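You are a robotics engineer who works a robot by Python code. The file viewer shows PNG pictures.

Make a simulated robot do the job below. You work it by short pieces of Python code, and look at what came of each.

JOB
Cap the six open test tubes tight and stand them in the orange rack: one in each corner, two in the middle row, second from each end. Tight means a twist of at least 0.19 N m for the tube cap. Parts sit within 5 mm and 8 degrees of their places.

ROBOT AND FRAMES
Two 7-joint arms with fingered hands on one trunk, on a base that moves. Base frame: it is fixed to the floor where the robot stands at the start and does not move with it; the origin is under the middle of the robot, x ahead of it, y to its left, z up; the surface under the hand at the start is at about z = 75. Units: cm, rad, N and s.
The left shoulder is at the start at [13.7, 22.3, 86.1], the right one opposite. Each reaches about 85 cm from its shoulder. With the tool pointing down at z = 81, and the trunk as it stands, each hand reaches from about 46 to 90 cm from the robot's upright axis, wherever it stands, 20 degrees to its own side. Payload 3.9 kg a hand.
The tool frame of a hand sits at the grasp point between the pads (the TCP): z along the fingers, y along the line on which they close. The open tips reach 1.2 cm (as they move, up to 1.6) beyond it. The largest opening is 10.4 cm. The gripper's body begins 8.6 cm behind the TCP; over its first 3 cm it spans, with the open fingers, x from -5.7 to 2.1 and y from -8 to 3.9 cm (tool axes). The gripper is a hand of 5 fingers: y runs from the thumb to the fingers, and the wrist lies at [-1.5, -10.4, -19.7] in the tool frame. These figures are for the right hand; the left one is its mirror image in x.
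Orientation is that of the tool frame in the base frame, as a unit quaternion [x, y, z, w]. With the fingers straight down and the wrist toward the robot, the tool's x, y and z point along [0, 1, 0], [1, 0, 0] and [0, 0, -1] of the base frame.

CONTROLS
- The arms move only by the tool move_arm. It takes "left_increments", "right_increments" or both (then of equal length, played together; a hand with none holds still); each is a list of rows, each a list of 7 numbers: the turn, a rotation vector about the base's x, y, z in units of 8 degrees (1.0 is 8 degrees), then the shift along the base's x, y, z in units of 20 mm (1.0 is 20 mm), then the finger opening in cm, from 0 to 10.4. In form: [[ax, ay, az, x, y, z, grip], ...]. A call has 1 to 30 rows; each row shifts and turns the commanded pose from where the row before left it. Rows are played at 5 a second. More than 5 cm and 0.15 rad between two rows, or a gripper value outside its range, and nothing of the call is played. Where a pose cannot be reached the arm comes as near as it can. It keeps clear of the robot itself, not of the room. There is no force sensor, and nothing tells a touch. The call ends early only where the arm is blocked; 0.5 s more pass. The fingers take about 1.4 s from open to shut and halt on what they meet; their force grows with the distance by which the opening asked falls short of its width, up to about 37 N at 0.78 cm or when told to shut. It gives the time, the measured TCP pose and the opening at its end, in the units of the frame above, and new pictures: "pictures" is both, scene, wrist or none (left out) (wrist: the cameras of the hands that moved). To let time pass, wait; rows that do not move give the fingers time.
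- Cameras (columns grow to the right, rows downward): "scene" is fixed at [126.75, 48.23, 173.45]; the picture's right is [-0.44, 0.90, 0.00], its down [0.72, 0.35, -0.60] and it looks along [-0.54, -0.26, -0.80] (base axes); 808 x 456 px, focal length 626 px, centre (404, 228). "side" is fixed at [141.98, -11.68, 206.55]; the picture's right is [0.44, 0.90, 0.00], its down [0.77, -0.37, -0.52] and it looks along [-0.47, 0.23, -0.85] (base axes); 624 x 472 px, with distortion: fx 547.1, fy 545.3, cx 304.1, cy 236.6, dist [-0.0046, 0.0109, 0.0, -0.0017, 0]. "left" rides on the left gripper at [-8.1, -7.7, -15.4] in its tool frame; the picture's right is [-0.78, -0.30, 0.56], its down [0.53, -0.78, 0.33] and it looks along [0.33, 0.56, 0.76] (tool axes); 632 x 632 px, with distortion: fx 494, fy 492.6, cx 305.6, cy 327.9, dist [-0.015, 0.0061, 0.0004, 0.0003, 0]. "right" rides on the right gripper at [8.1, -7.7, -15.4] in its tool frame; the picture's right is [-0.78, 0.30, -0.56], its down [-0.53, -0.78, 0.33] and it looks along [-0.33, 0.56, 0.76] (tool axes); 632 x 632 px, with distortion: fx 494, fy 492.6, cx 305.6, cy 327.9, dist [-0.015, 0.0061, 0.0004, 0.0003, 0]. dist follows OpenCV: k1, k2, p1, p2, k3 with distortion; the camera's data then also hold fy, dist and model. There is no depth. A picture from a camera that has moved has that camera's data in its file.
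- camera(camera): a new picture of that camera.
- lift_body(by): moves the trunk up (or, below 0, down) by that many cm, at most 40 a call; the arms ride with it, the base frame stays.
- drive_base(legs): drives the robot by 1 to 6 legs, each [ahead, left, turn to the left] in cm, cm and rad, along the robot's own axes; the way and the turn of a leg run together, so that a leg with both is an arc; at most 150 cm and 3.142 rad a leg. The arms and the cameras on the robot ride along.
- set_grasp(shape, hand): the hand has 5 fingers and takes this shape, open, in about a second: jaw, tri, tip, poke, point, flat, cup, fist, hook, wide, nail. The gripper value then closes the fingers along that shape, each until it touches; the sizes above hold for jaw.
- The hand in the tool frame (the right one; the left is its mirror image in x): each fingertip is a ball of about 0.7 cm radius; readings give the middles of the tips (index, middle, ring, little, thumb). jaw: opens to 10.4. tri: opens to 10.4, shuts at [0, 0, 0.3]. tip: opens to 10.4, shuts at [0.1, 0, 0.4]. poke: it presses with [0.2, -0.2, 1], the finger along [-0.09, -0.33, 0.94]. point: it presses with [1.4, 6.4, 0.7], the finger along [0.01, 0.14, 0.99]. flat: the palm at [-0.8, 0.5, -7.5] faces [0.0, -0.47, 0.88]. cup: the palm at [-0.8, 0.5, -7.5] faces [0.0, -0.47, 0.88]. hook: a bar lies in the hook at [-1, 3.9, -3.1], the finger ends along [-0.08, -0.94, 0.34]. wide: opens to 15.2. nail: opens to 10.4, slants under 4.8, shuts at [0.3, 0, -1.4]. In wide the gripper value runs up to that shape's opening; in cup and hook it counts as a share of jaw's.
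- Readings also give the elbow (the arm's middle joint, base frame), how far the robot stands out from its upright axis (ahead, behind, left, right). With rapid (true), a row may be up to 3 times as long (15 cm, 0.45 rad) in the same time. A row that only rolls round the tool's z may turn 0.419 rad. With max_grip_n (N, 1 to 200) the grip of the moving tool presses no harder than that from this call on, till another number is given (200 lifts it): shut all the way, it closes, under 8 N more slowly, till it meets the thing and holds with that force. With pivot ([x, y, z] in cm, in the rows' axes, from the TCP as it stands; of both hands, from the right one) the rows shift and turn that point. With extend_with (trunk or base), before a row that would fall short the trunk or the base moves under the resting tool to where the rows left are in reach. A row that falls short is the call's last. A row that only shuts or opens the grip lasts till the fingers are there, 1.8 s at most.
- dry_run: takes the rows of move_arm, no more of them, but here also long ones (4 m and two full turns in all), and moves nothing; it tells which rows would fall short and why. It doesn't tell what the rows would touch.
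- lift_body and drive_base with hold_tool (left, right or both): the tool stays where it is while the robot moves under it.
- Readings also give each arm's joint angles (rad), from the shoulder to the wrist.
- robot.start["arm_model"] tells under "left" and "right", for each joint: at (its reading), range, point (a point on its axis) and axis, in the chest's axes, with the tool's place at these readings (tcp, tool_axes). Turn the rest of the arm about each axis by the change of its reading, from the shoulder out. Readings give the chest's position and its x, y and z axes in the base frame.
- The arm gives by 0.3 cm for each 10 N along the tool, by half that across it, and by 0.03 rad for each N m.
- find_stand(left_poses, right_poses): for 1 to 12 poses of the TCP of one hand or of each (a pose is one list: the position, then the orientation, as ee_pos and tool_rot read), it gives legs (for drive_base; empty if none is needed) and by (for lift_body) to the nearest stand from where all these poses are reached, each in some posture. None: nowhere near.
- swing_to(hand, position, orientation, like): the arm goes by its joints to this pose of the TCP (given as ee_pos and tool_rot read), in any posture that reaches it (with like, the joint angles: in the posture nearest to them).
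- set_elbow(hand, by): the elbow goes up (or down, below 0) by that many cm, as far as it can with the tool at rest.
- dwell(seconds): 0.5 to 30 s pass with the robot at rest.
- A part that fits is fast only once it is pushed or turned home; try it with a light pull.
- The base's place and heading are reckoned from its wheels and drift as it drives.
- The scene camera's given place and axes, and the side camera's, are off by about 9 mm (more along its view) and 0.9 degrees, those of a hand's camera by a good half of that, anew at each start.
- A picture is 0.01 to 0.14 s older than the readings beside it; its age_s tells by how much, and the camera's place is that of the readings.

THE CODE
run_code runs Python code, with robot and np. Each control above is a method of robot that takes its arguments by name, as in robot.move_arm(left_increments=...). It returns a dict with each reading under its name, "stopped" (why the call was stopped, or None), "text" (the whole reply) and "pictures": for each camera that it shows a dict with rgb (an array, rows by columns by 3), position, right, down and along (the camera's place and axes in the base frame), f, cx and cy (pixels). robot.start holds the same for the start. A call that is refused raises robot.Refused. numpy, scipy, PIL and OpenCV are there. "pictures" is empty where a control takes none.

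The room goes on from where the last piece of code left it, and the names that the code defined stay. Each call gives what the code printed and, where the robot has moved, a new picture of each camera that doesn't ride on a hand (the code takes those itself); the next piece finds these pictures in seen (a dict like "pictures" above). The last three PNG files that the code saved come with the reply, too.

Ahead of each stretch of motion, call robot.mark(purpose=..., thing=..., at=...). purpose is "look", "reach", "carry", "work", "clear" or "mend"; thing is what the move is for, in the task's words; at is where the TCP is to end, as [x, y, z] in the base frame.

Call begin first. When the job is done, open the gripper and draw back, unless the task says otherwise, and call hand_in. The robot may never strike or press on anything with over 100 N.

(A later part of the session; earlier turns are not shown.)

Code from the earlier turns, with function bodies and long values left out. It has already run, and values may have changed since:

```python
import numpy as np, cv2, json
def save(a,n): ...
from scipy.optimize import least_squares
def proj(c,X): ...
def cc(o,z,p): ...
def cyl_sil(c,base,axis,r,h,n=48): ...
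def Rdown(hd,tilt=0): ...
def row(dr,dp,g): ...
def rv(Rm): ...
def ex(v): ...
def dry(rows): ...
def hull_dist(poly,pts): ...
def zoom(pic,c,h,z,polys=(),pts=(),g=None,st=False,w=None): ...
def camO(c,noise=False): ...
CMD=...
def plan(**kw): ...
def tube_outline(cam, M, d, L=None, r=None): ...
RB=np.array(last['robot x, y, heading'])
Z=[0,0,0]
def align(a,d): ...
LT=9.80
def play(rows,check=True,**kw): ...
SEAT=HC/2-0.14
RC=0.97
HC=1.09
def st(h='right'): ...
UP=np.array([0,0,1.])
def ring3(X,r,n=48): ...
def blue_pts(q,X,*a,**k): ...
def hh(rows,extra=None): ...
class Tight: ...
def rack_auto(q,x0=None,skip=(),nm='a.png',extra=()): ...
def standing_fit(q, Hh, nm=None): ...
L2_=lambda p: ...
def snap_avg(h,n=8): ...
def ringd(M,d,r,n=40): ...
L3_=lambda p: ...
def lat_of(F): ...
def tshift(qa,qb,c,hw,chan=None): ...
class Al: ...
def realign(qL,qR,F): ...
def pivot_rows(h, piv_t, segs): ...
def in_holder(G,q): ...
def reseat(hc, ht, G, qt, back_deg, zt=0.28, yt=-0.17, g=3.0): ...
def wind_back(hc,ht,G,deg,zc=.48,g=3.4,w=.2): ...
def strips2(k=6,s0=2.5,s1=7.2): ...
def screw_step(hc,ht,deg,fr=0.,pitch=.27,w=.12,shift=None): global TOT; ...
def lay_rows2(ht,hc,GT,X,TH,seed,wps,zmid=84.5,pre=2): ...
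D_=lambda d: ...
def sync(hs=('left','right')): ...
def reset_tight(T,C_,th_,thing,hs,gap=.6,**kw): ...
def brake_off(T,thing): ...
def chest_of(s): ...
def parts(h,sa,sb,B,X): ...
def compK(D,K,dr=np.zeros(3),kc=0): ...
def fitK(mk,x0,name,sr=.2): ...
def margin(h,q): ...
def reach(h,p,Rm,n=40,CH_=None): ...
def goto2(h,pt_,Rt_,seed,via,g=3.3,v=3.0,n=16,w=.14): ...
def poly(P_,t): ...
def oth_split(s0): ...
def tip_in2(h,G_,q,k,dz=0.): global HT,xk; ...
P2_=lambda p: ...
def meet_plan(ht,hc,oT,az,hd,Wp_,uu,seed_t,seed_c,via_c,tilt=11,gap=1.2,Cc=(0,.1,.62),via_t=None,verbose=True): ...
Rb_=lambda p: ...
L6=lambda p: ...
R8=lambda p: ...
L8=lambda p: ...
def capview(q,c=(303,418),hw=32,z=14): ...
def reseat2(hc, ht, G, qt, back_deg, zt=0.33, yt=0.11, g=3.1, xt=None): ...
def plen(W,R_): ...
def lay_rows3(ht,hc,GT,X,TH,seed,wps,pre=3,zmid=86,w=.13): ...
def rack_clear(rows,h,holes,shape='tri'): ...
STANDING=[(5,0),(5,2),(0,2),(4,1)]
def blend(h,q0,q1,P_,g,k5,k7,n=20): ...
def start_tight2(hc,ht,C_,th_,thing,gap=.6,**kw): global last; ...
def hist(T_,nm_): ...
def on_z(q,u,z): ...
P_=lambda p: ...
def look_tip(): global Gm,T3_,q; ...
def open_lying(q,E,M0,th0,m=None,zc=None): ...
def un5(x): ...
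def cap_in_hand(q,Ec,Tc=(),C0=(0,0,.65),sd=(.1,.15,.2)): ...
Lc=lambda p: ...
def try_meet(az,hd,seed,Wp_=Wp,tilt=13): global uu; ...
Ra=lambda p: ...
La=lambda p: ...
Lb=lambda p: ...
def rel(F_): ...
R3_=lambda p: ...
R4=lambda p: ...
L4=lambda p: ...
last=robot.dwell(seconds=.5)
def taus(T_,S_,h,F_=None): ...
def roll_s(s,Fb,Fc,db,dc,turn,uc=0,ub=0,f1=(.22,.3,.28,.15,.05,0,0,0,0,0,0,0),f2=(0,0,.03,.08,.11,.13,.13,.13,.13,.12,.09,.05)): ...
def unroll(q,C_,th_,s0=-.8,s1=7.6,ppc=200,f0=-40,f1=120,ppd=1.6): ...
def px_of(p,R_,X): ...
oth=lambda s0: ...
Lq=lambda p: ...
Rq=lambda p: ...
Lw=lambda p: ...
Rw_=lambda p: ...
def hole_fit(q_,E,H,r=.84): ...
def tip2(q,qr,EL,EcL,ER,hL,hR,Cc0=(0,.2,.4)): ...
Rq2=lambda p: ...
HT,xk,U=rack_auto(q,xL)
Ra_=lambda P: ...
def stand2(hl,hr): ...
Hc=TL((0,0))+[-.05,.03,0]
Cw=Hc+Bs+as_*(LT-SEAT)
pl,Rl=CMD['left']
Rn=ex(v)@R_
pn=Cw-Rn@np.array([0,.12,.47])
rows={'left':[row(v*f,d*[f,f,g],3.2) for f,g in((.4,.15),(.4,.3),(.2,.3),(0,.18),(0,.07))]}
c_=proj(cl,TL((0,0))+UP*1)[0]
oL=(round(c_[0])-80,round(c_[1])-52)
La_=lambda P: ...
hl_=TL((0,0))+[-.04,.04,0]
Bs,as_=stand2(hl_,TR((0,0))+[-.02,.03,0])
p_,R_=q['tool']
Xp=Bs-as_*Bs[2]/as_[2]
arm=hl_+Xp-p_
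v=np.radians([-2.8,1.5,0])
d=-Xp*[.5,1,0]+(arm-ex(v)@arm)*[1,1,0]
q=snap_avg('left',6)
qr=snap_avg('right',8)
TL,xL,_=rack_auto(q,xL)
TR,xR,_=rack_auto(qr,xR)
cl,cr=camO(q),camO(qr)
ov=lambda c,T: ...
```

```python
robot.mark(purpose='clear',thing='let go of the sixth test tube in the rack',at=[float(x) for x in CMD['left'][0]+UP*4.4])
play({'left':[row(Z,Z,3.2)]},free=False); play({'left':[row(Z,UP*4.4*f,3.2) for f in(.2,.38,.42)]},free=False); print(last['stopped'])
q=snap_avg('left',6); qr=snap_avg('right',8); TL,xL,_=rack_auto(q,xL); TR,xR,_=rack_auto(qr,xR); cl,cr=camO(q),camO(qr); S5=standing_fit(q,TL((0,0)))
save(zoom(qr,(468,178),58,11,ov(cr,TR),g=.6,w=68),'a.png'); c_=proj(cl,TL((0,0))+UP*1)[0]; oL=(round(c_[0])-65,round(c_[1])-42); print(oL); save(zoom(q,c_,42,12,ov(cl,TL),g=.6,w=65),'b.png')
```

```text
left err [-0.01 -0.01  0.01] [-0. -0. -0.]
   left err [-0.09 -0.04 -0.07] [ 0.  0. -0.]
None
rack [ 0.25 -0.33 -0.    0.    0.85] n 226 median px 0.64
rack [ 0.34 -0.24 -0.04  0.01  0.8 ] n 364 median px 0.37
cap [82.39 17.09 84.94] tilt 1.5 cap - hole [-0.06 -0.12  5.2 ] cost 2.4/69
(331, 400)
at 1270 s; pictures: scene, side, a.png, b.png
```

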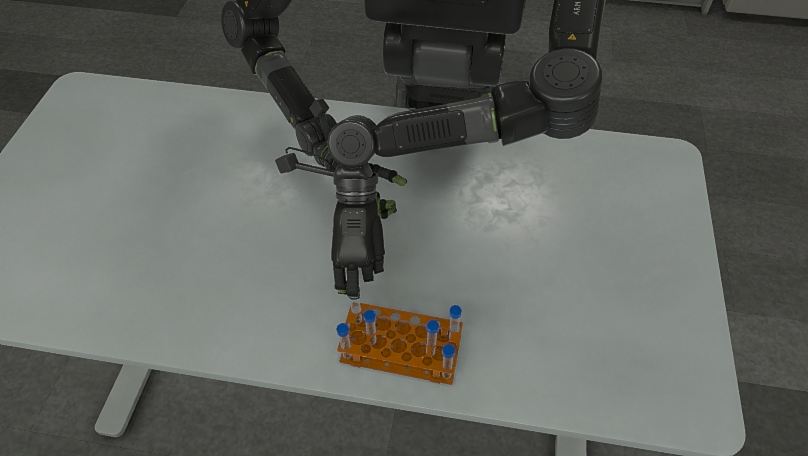

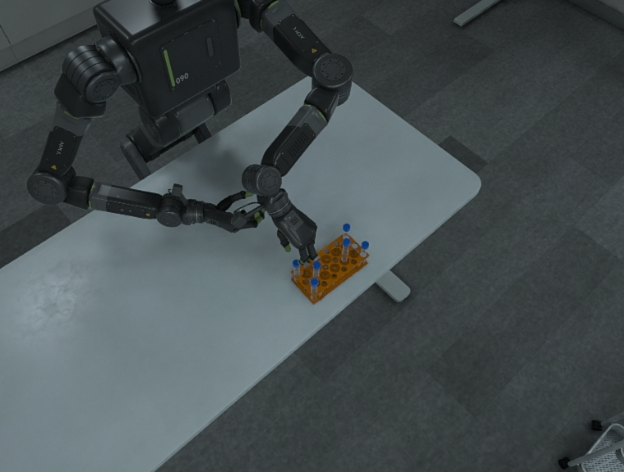

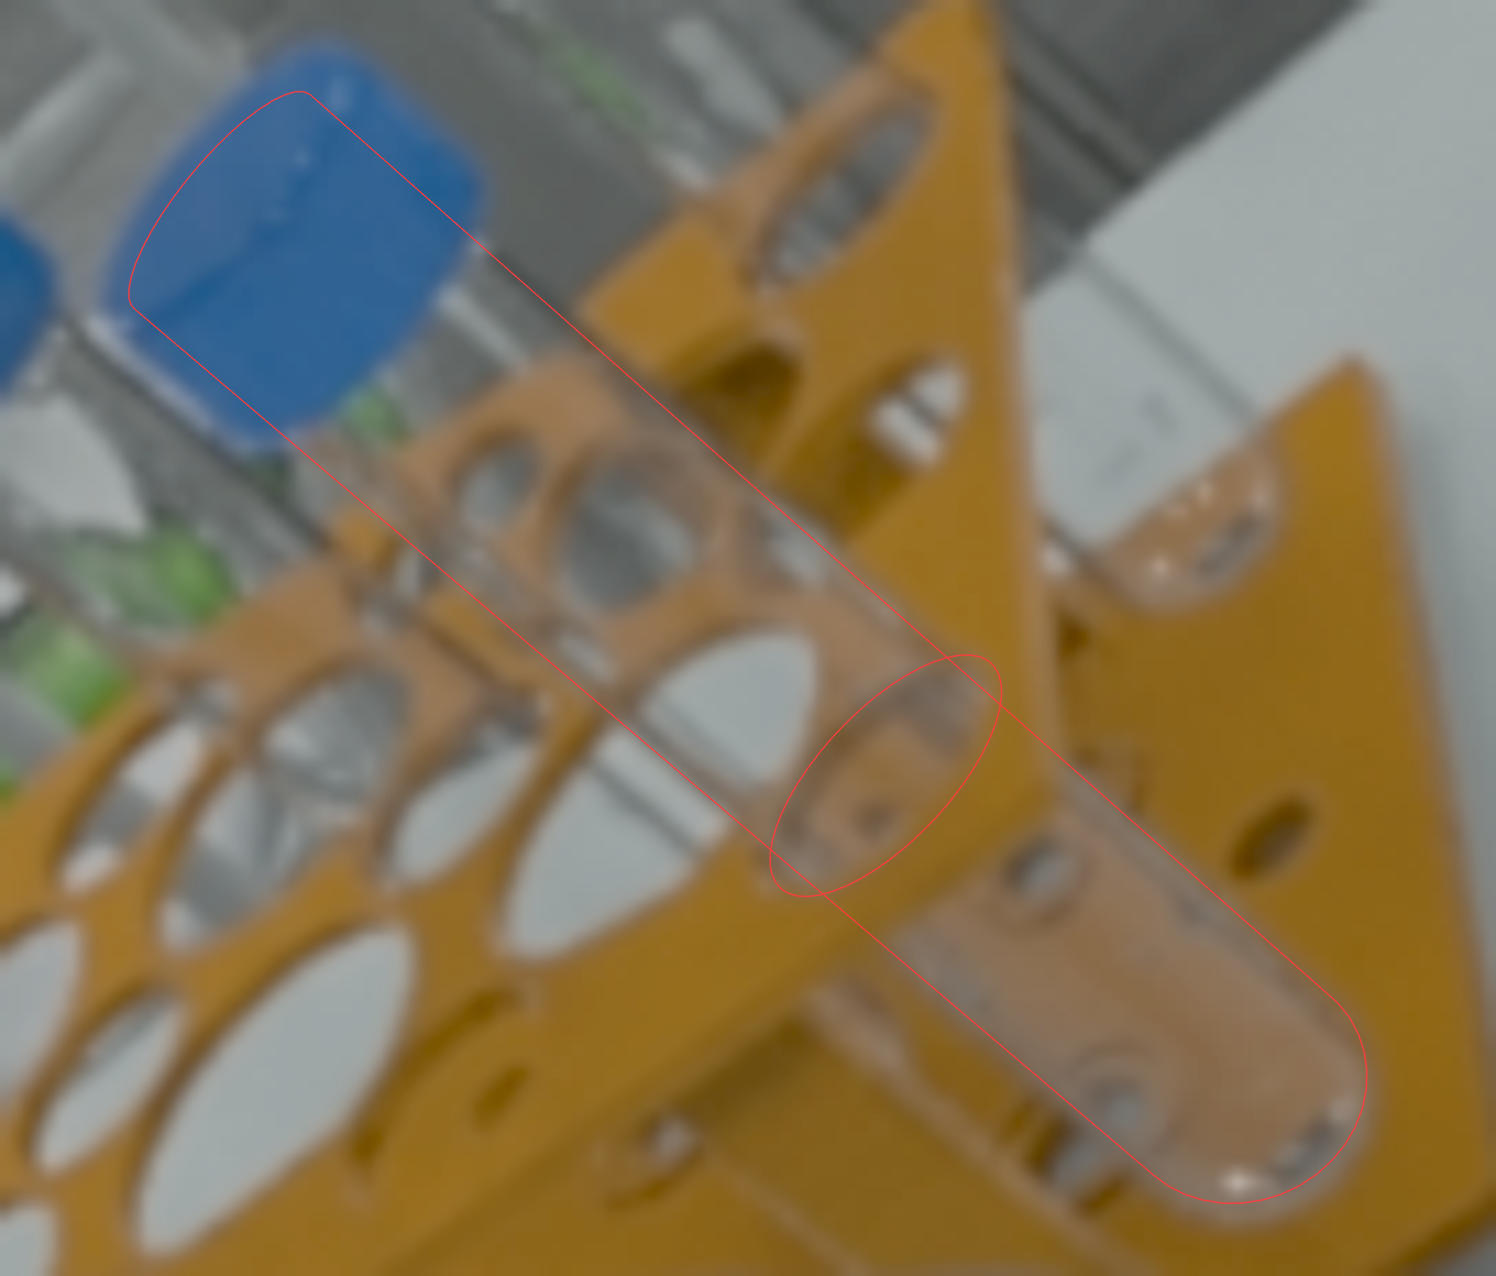

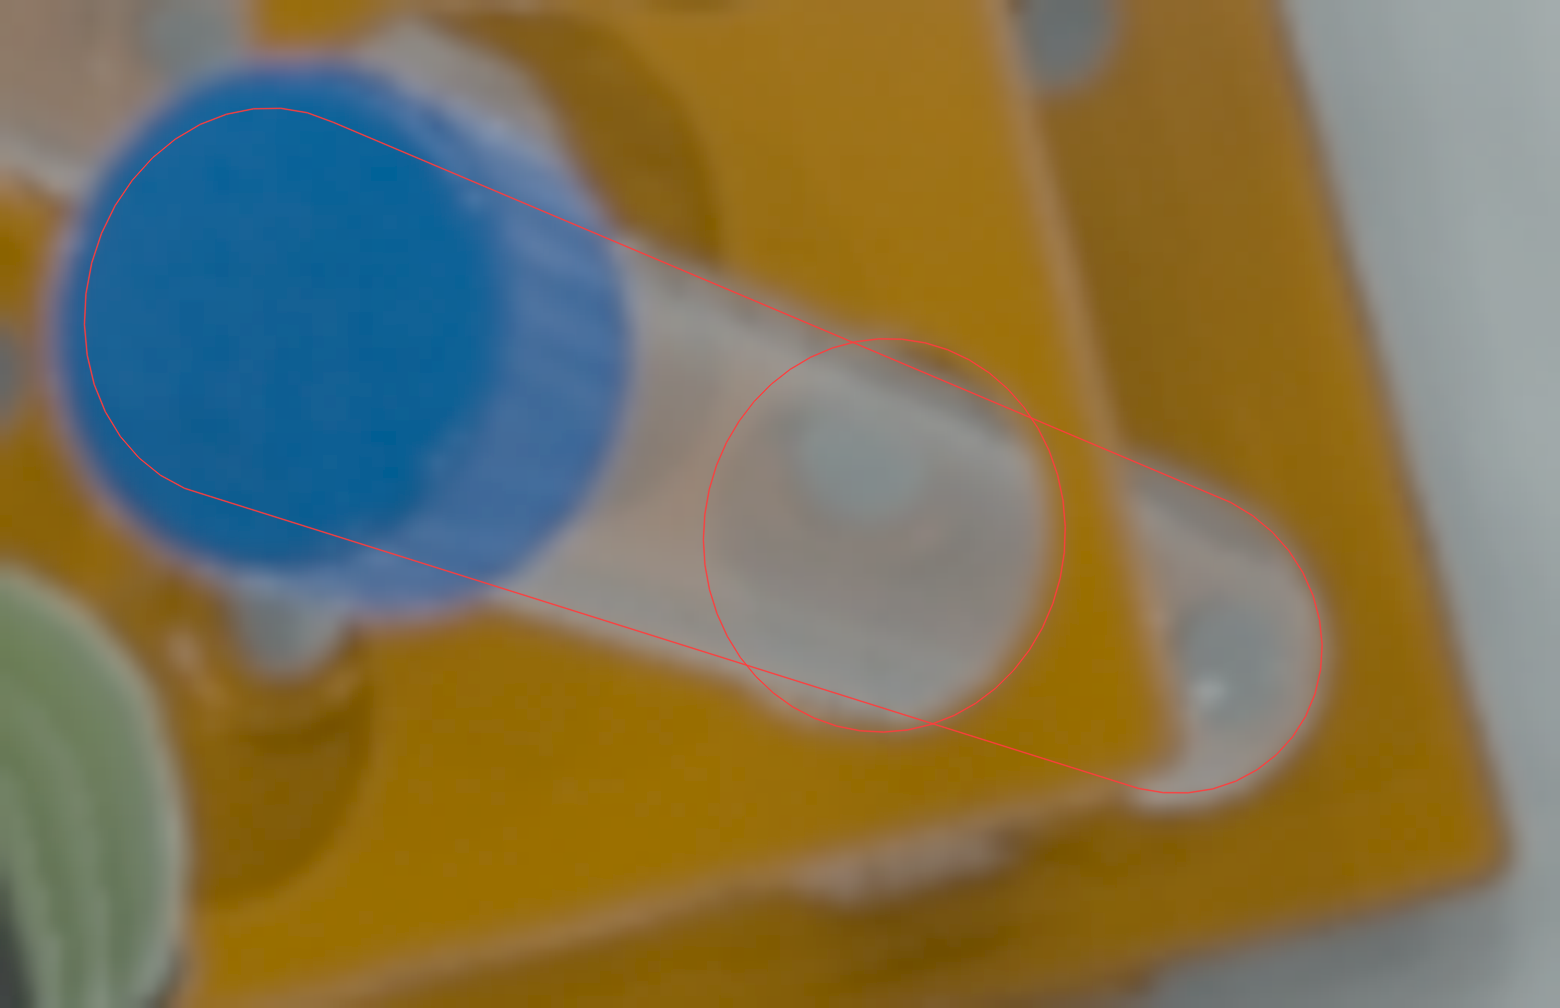

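```python
sync(); pl,Rl=CMD['left']; Re=Rdown(RB[2]+np.radians(0)); pe=np.array([69,29,97.])
rows,S_=plan(v=3.0,smooth=1.5,left=[(pl+[-2,1.5,4],ex(rv(Re@Rl.T)*.2)@Rl,5),(pe,Re,8)])
n=len(rows['left']); rows['right']=[row(Z,Z,min(8,4.2+.8*(i+1))) for i in range(n)]
print(n,dry(rows),hh(rows),rack_clear(rows,'left',STANDING))
robot.mark(purpose='clear',thing='draw the hands back from the orange rack',at=[float(x) for x in pe])
play(rows); print(last['stopped'],last['left_grip_width'],last['right_grip_width'])
q=snap_avg('left',6); qr=snap_avg('right',6); qs=snap_avg('scene',8); qd=snap_avg('side',8)
save(np.hstack([q['rgb'],qr['rgb']]),'a.png')
c_=HT((2,1))+UP*2; save(np.hstack([zoom(qs,proj(camO(qs),c_)[0]+[8,0],60,7,g=.7,w=80),zoom(qd,proj(camO(qd),c_)[0]+[5,0],60,7,g=.6,w=60)]),'b.png')
```

```text
left bookkeeping off by [ 0.02 -0.01 -0.02]
right bookkeeping off by [0.   0.06 0.01]
9 every row is in reach [11.2 11.1 11.3 11.1 10.9 11.1 11.4 12.3 13.2 13.7] [ 2.9  3.8  5.9  7.3  8.9 10.8 11.2 11.5 12.  12.3]
   left err [ 0.08 -0.1  -0.03] [ 0.  0. -0.]
   right err [-0.03 -0.09  0.01] [-0.  0. -0.]
None 8.05 8.3
at 1273 s; pictures: scene, side, a.png, b.png
```

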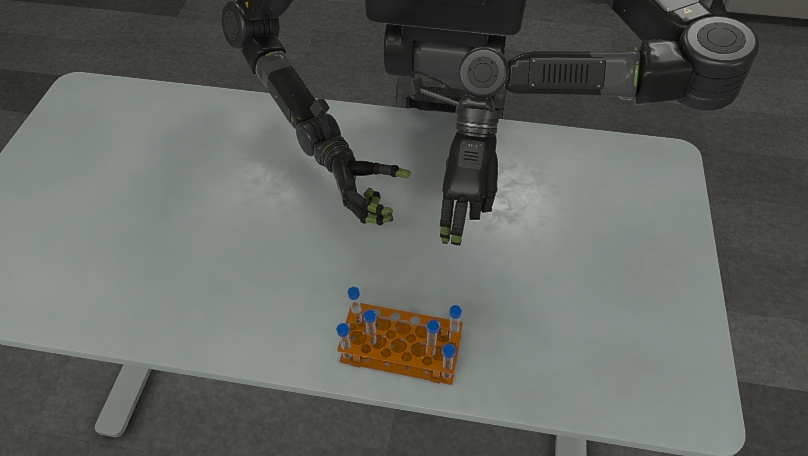

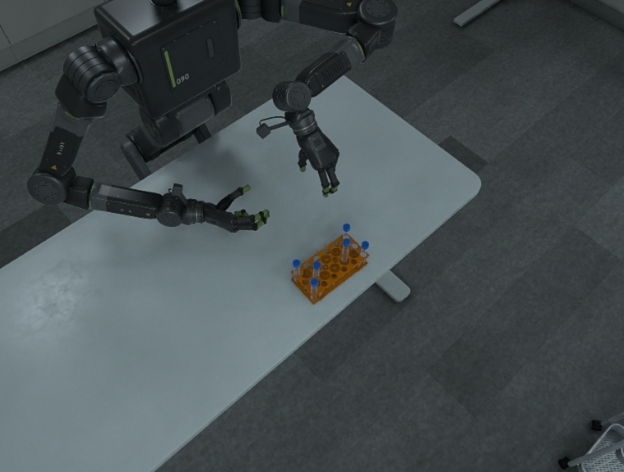

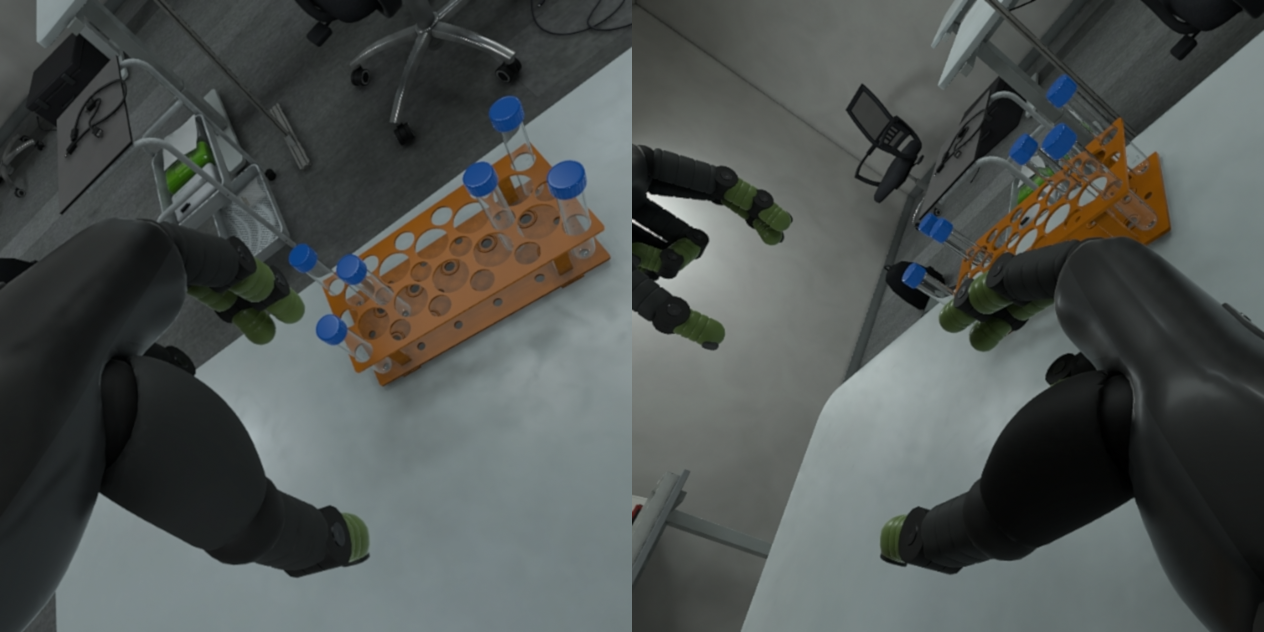

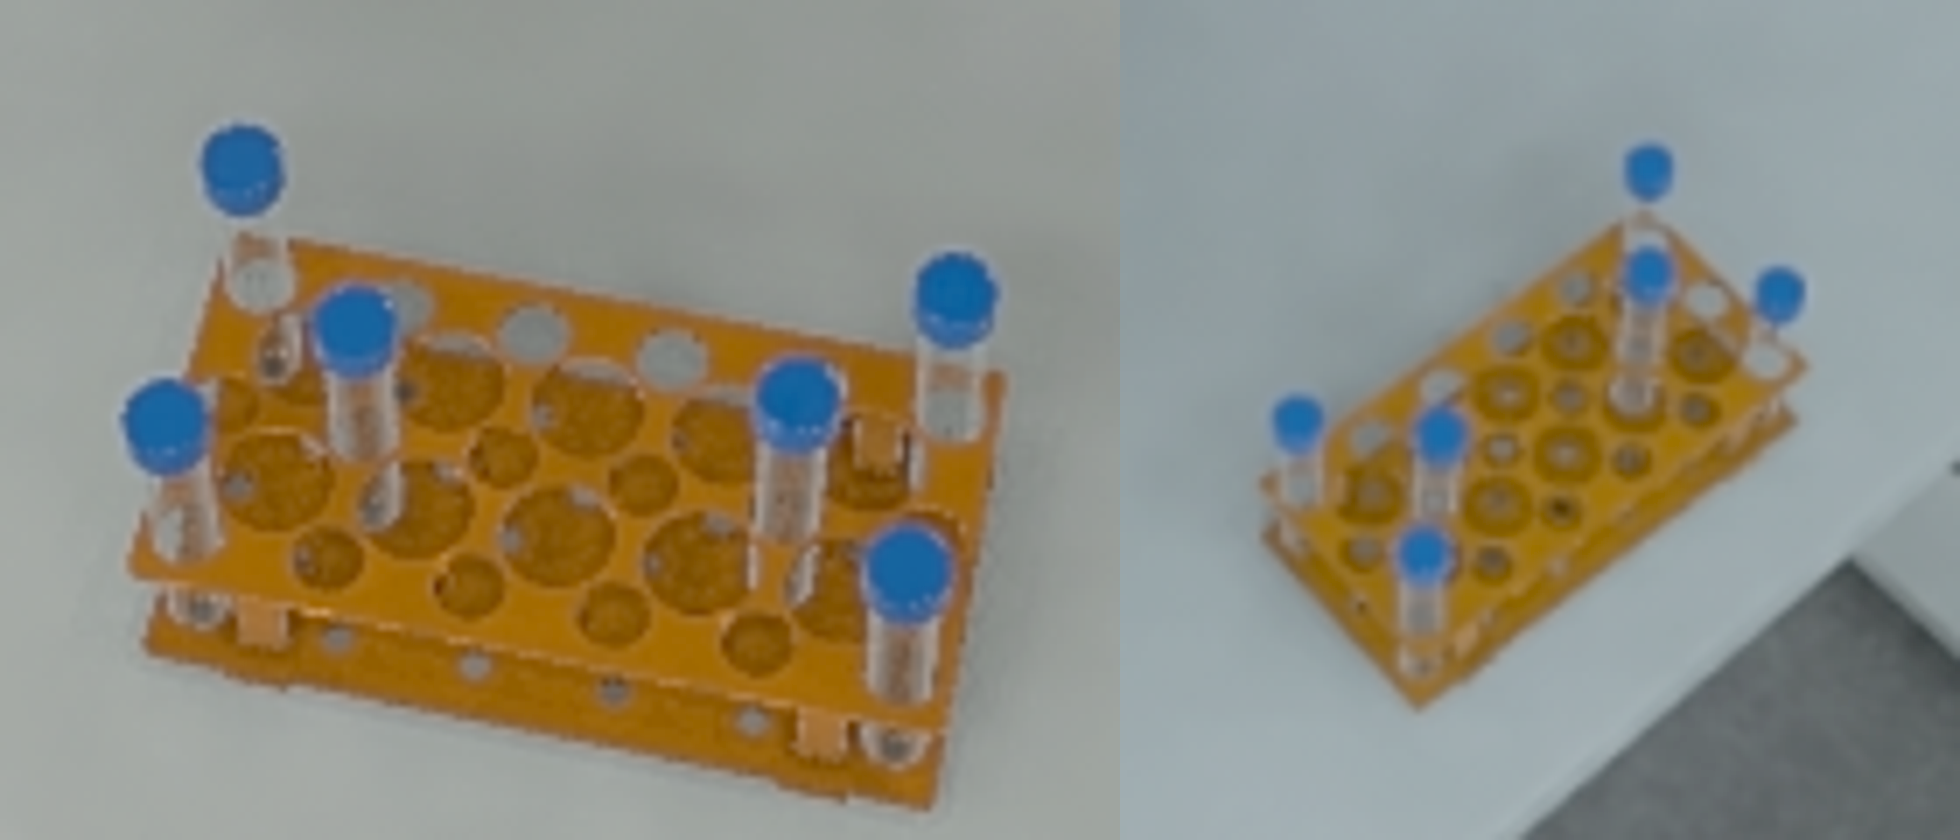

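```python
TL,xL,_=rack_auto(q,xL); TR,xR,_=rack_auto(qr,xR); cl,cr=camO(q),camO(qr)
def near_pts(q_,T,k):
    cam=camO(q_); C0=T(k)+UP*5.22; B=blue_pts(q_,C0,50); d0=hull_dist(cyl_sil(cam,C0-UP*HC/2,UP,RC,HC),B); m=np.abs(d0)<5
    for j in STANDING:
        if j!=k: m&=hull_dist(cyl_sil(cam,T(j)+UP*(5.22-HC/2),UP,RC,HC),B)>3.5
    return B[m]
for k in STANDING:
    Bl,Br=near_pts(q,TL,k),near_pts(qr,TR,k)
    def f(x):
        a=x[:3]/np.linalg.norm(x[:3]); return np.r_[hull_dist(cyl_sil(cl,TL(k)+x[:3]-a*HC/2,a,RC,HC),Bl)-x[3],(hull_dist(cyl_sil(cr,TR(k)+x[:3]-a*HC/2,a,RC,HC),Br)-x[4]) if len(Br)>5 else [],x[3:5]/.3]
    s=least_squares(f,[0,0,5.2,0,0],loss='soft_l1',f_scale=.5); print(k,len(Bl),len(Br),'cap - hole',np.round(s.x[:3],2),'lean %.1f'%np.degrees(np.arctan2(np.hypot(*s.x[:2]),s.x[2])),'rms %.2f'%s.fun.std())
save(zoom(q,(450,245),155,4,[tube_outline(cl,TL(k)+UP*(LT-4.15),UP*1.,L=LT)[0] for k in STANDING],g=.65,w=180),'a.png')
s0=robot.start['pictures']['scene']['rgb']; save(np.vstack([s0,qs['rgb'].astype(np.uint8)]),'b.png')
```

```text
rack [ 0.45 -0.14 -0.13  0.01  0.86] n 454 median px 0.37
rack [ 0.32 -0.3  -0.01  0.01  0.79] n 333 median px 0.36
(5, 0) 48 36 cap - hole [-0.13 -0.33  5.31] lean 3.8 rms 0.26
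(5, 2) 42 19 cap - hole [ 0.05 -0.21  5.35] lean 2.3 rms 0.23
(0, 2) 55 42 cap - hole [-0.05 -0.08  5.3 ] lean 1.0 rms 0.22
(4, 1) 46 22 cap - hole [-0.19  0.03  5.3 ] lean 2.1 rms 0.20
(1, 1) 52 39 cap - hole [0.03 0.12 5.29] lean 1.3 rms 0.26
(0, 0) 61 41 cap - hole [-0.13 -0.15  5.26] lean 2.2 rms 0.24
at 1273 s; pictures: a.png, b.png
```

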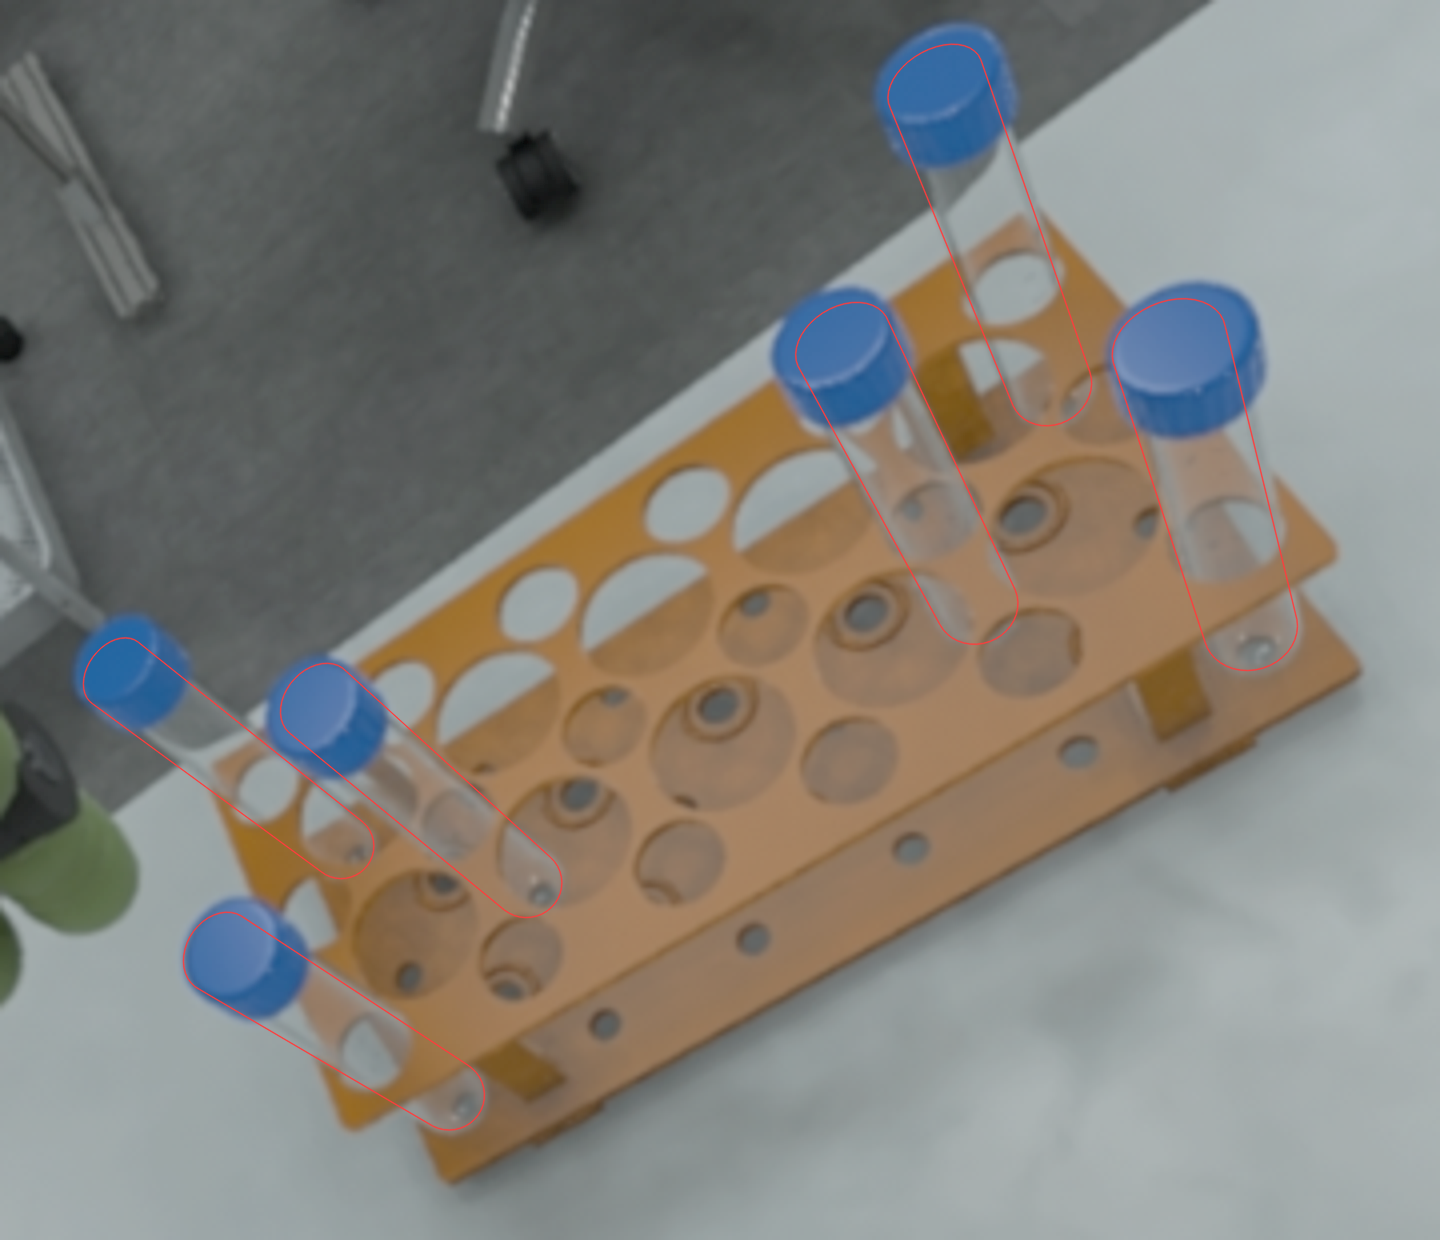

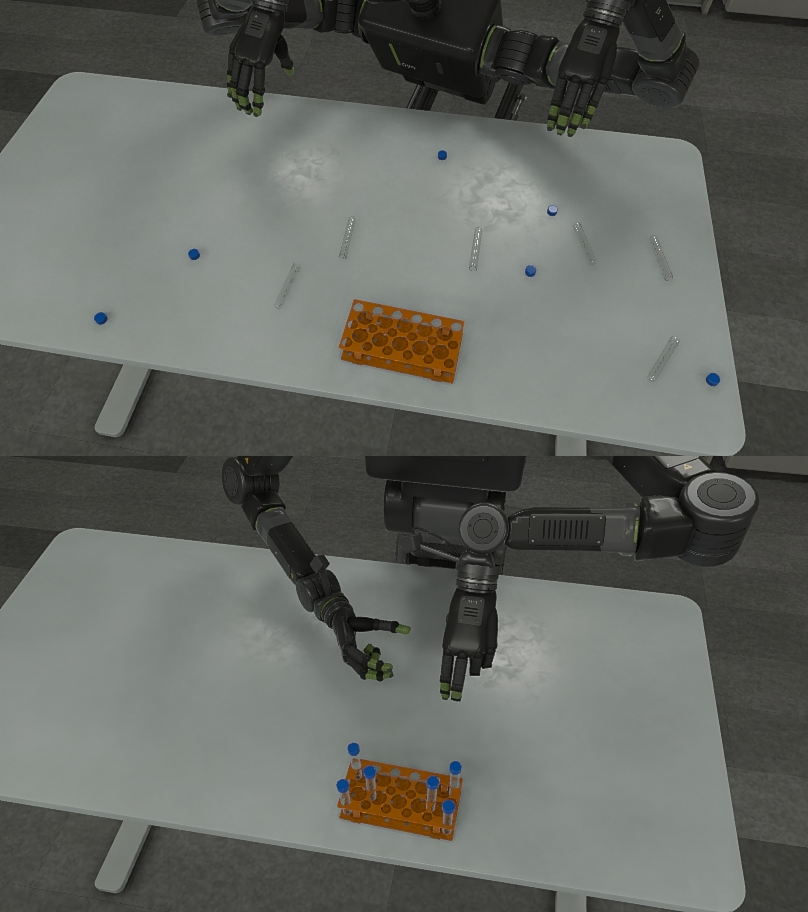

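Request:
hand_in()

```text
Handed in.
```

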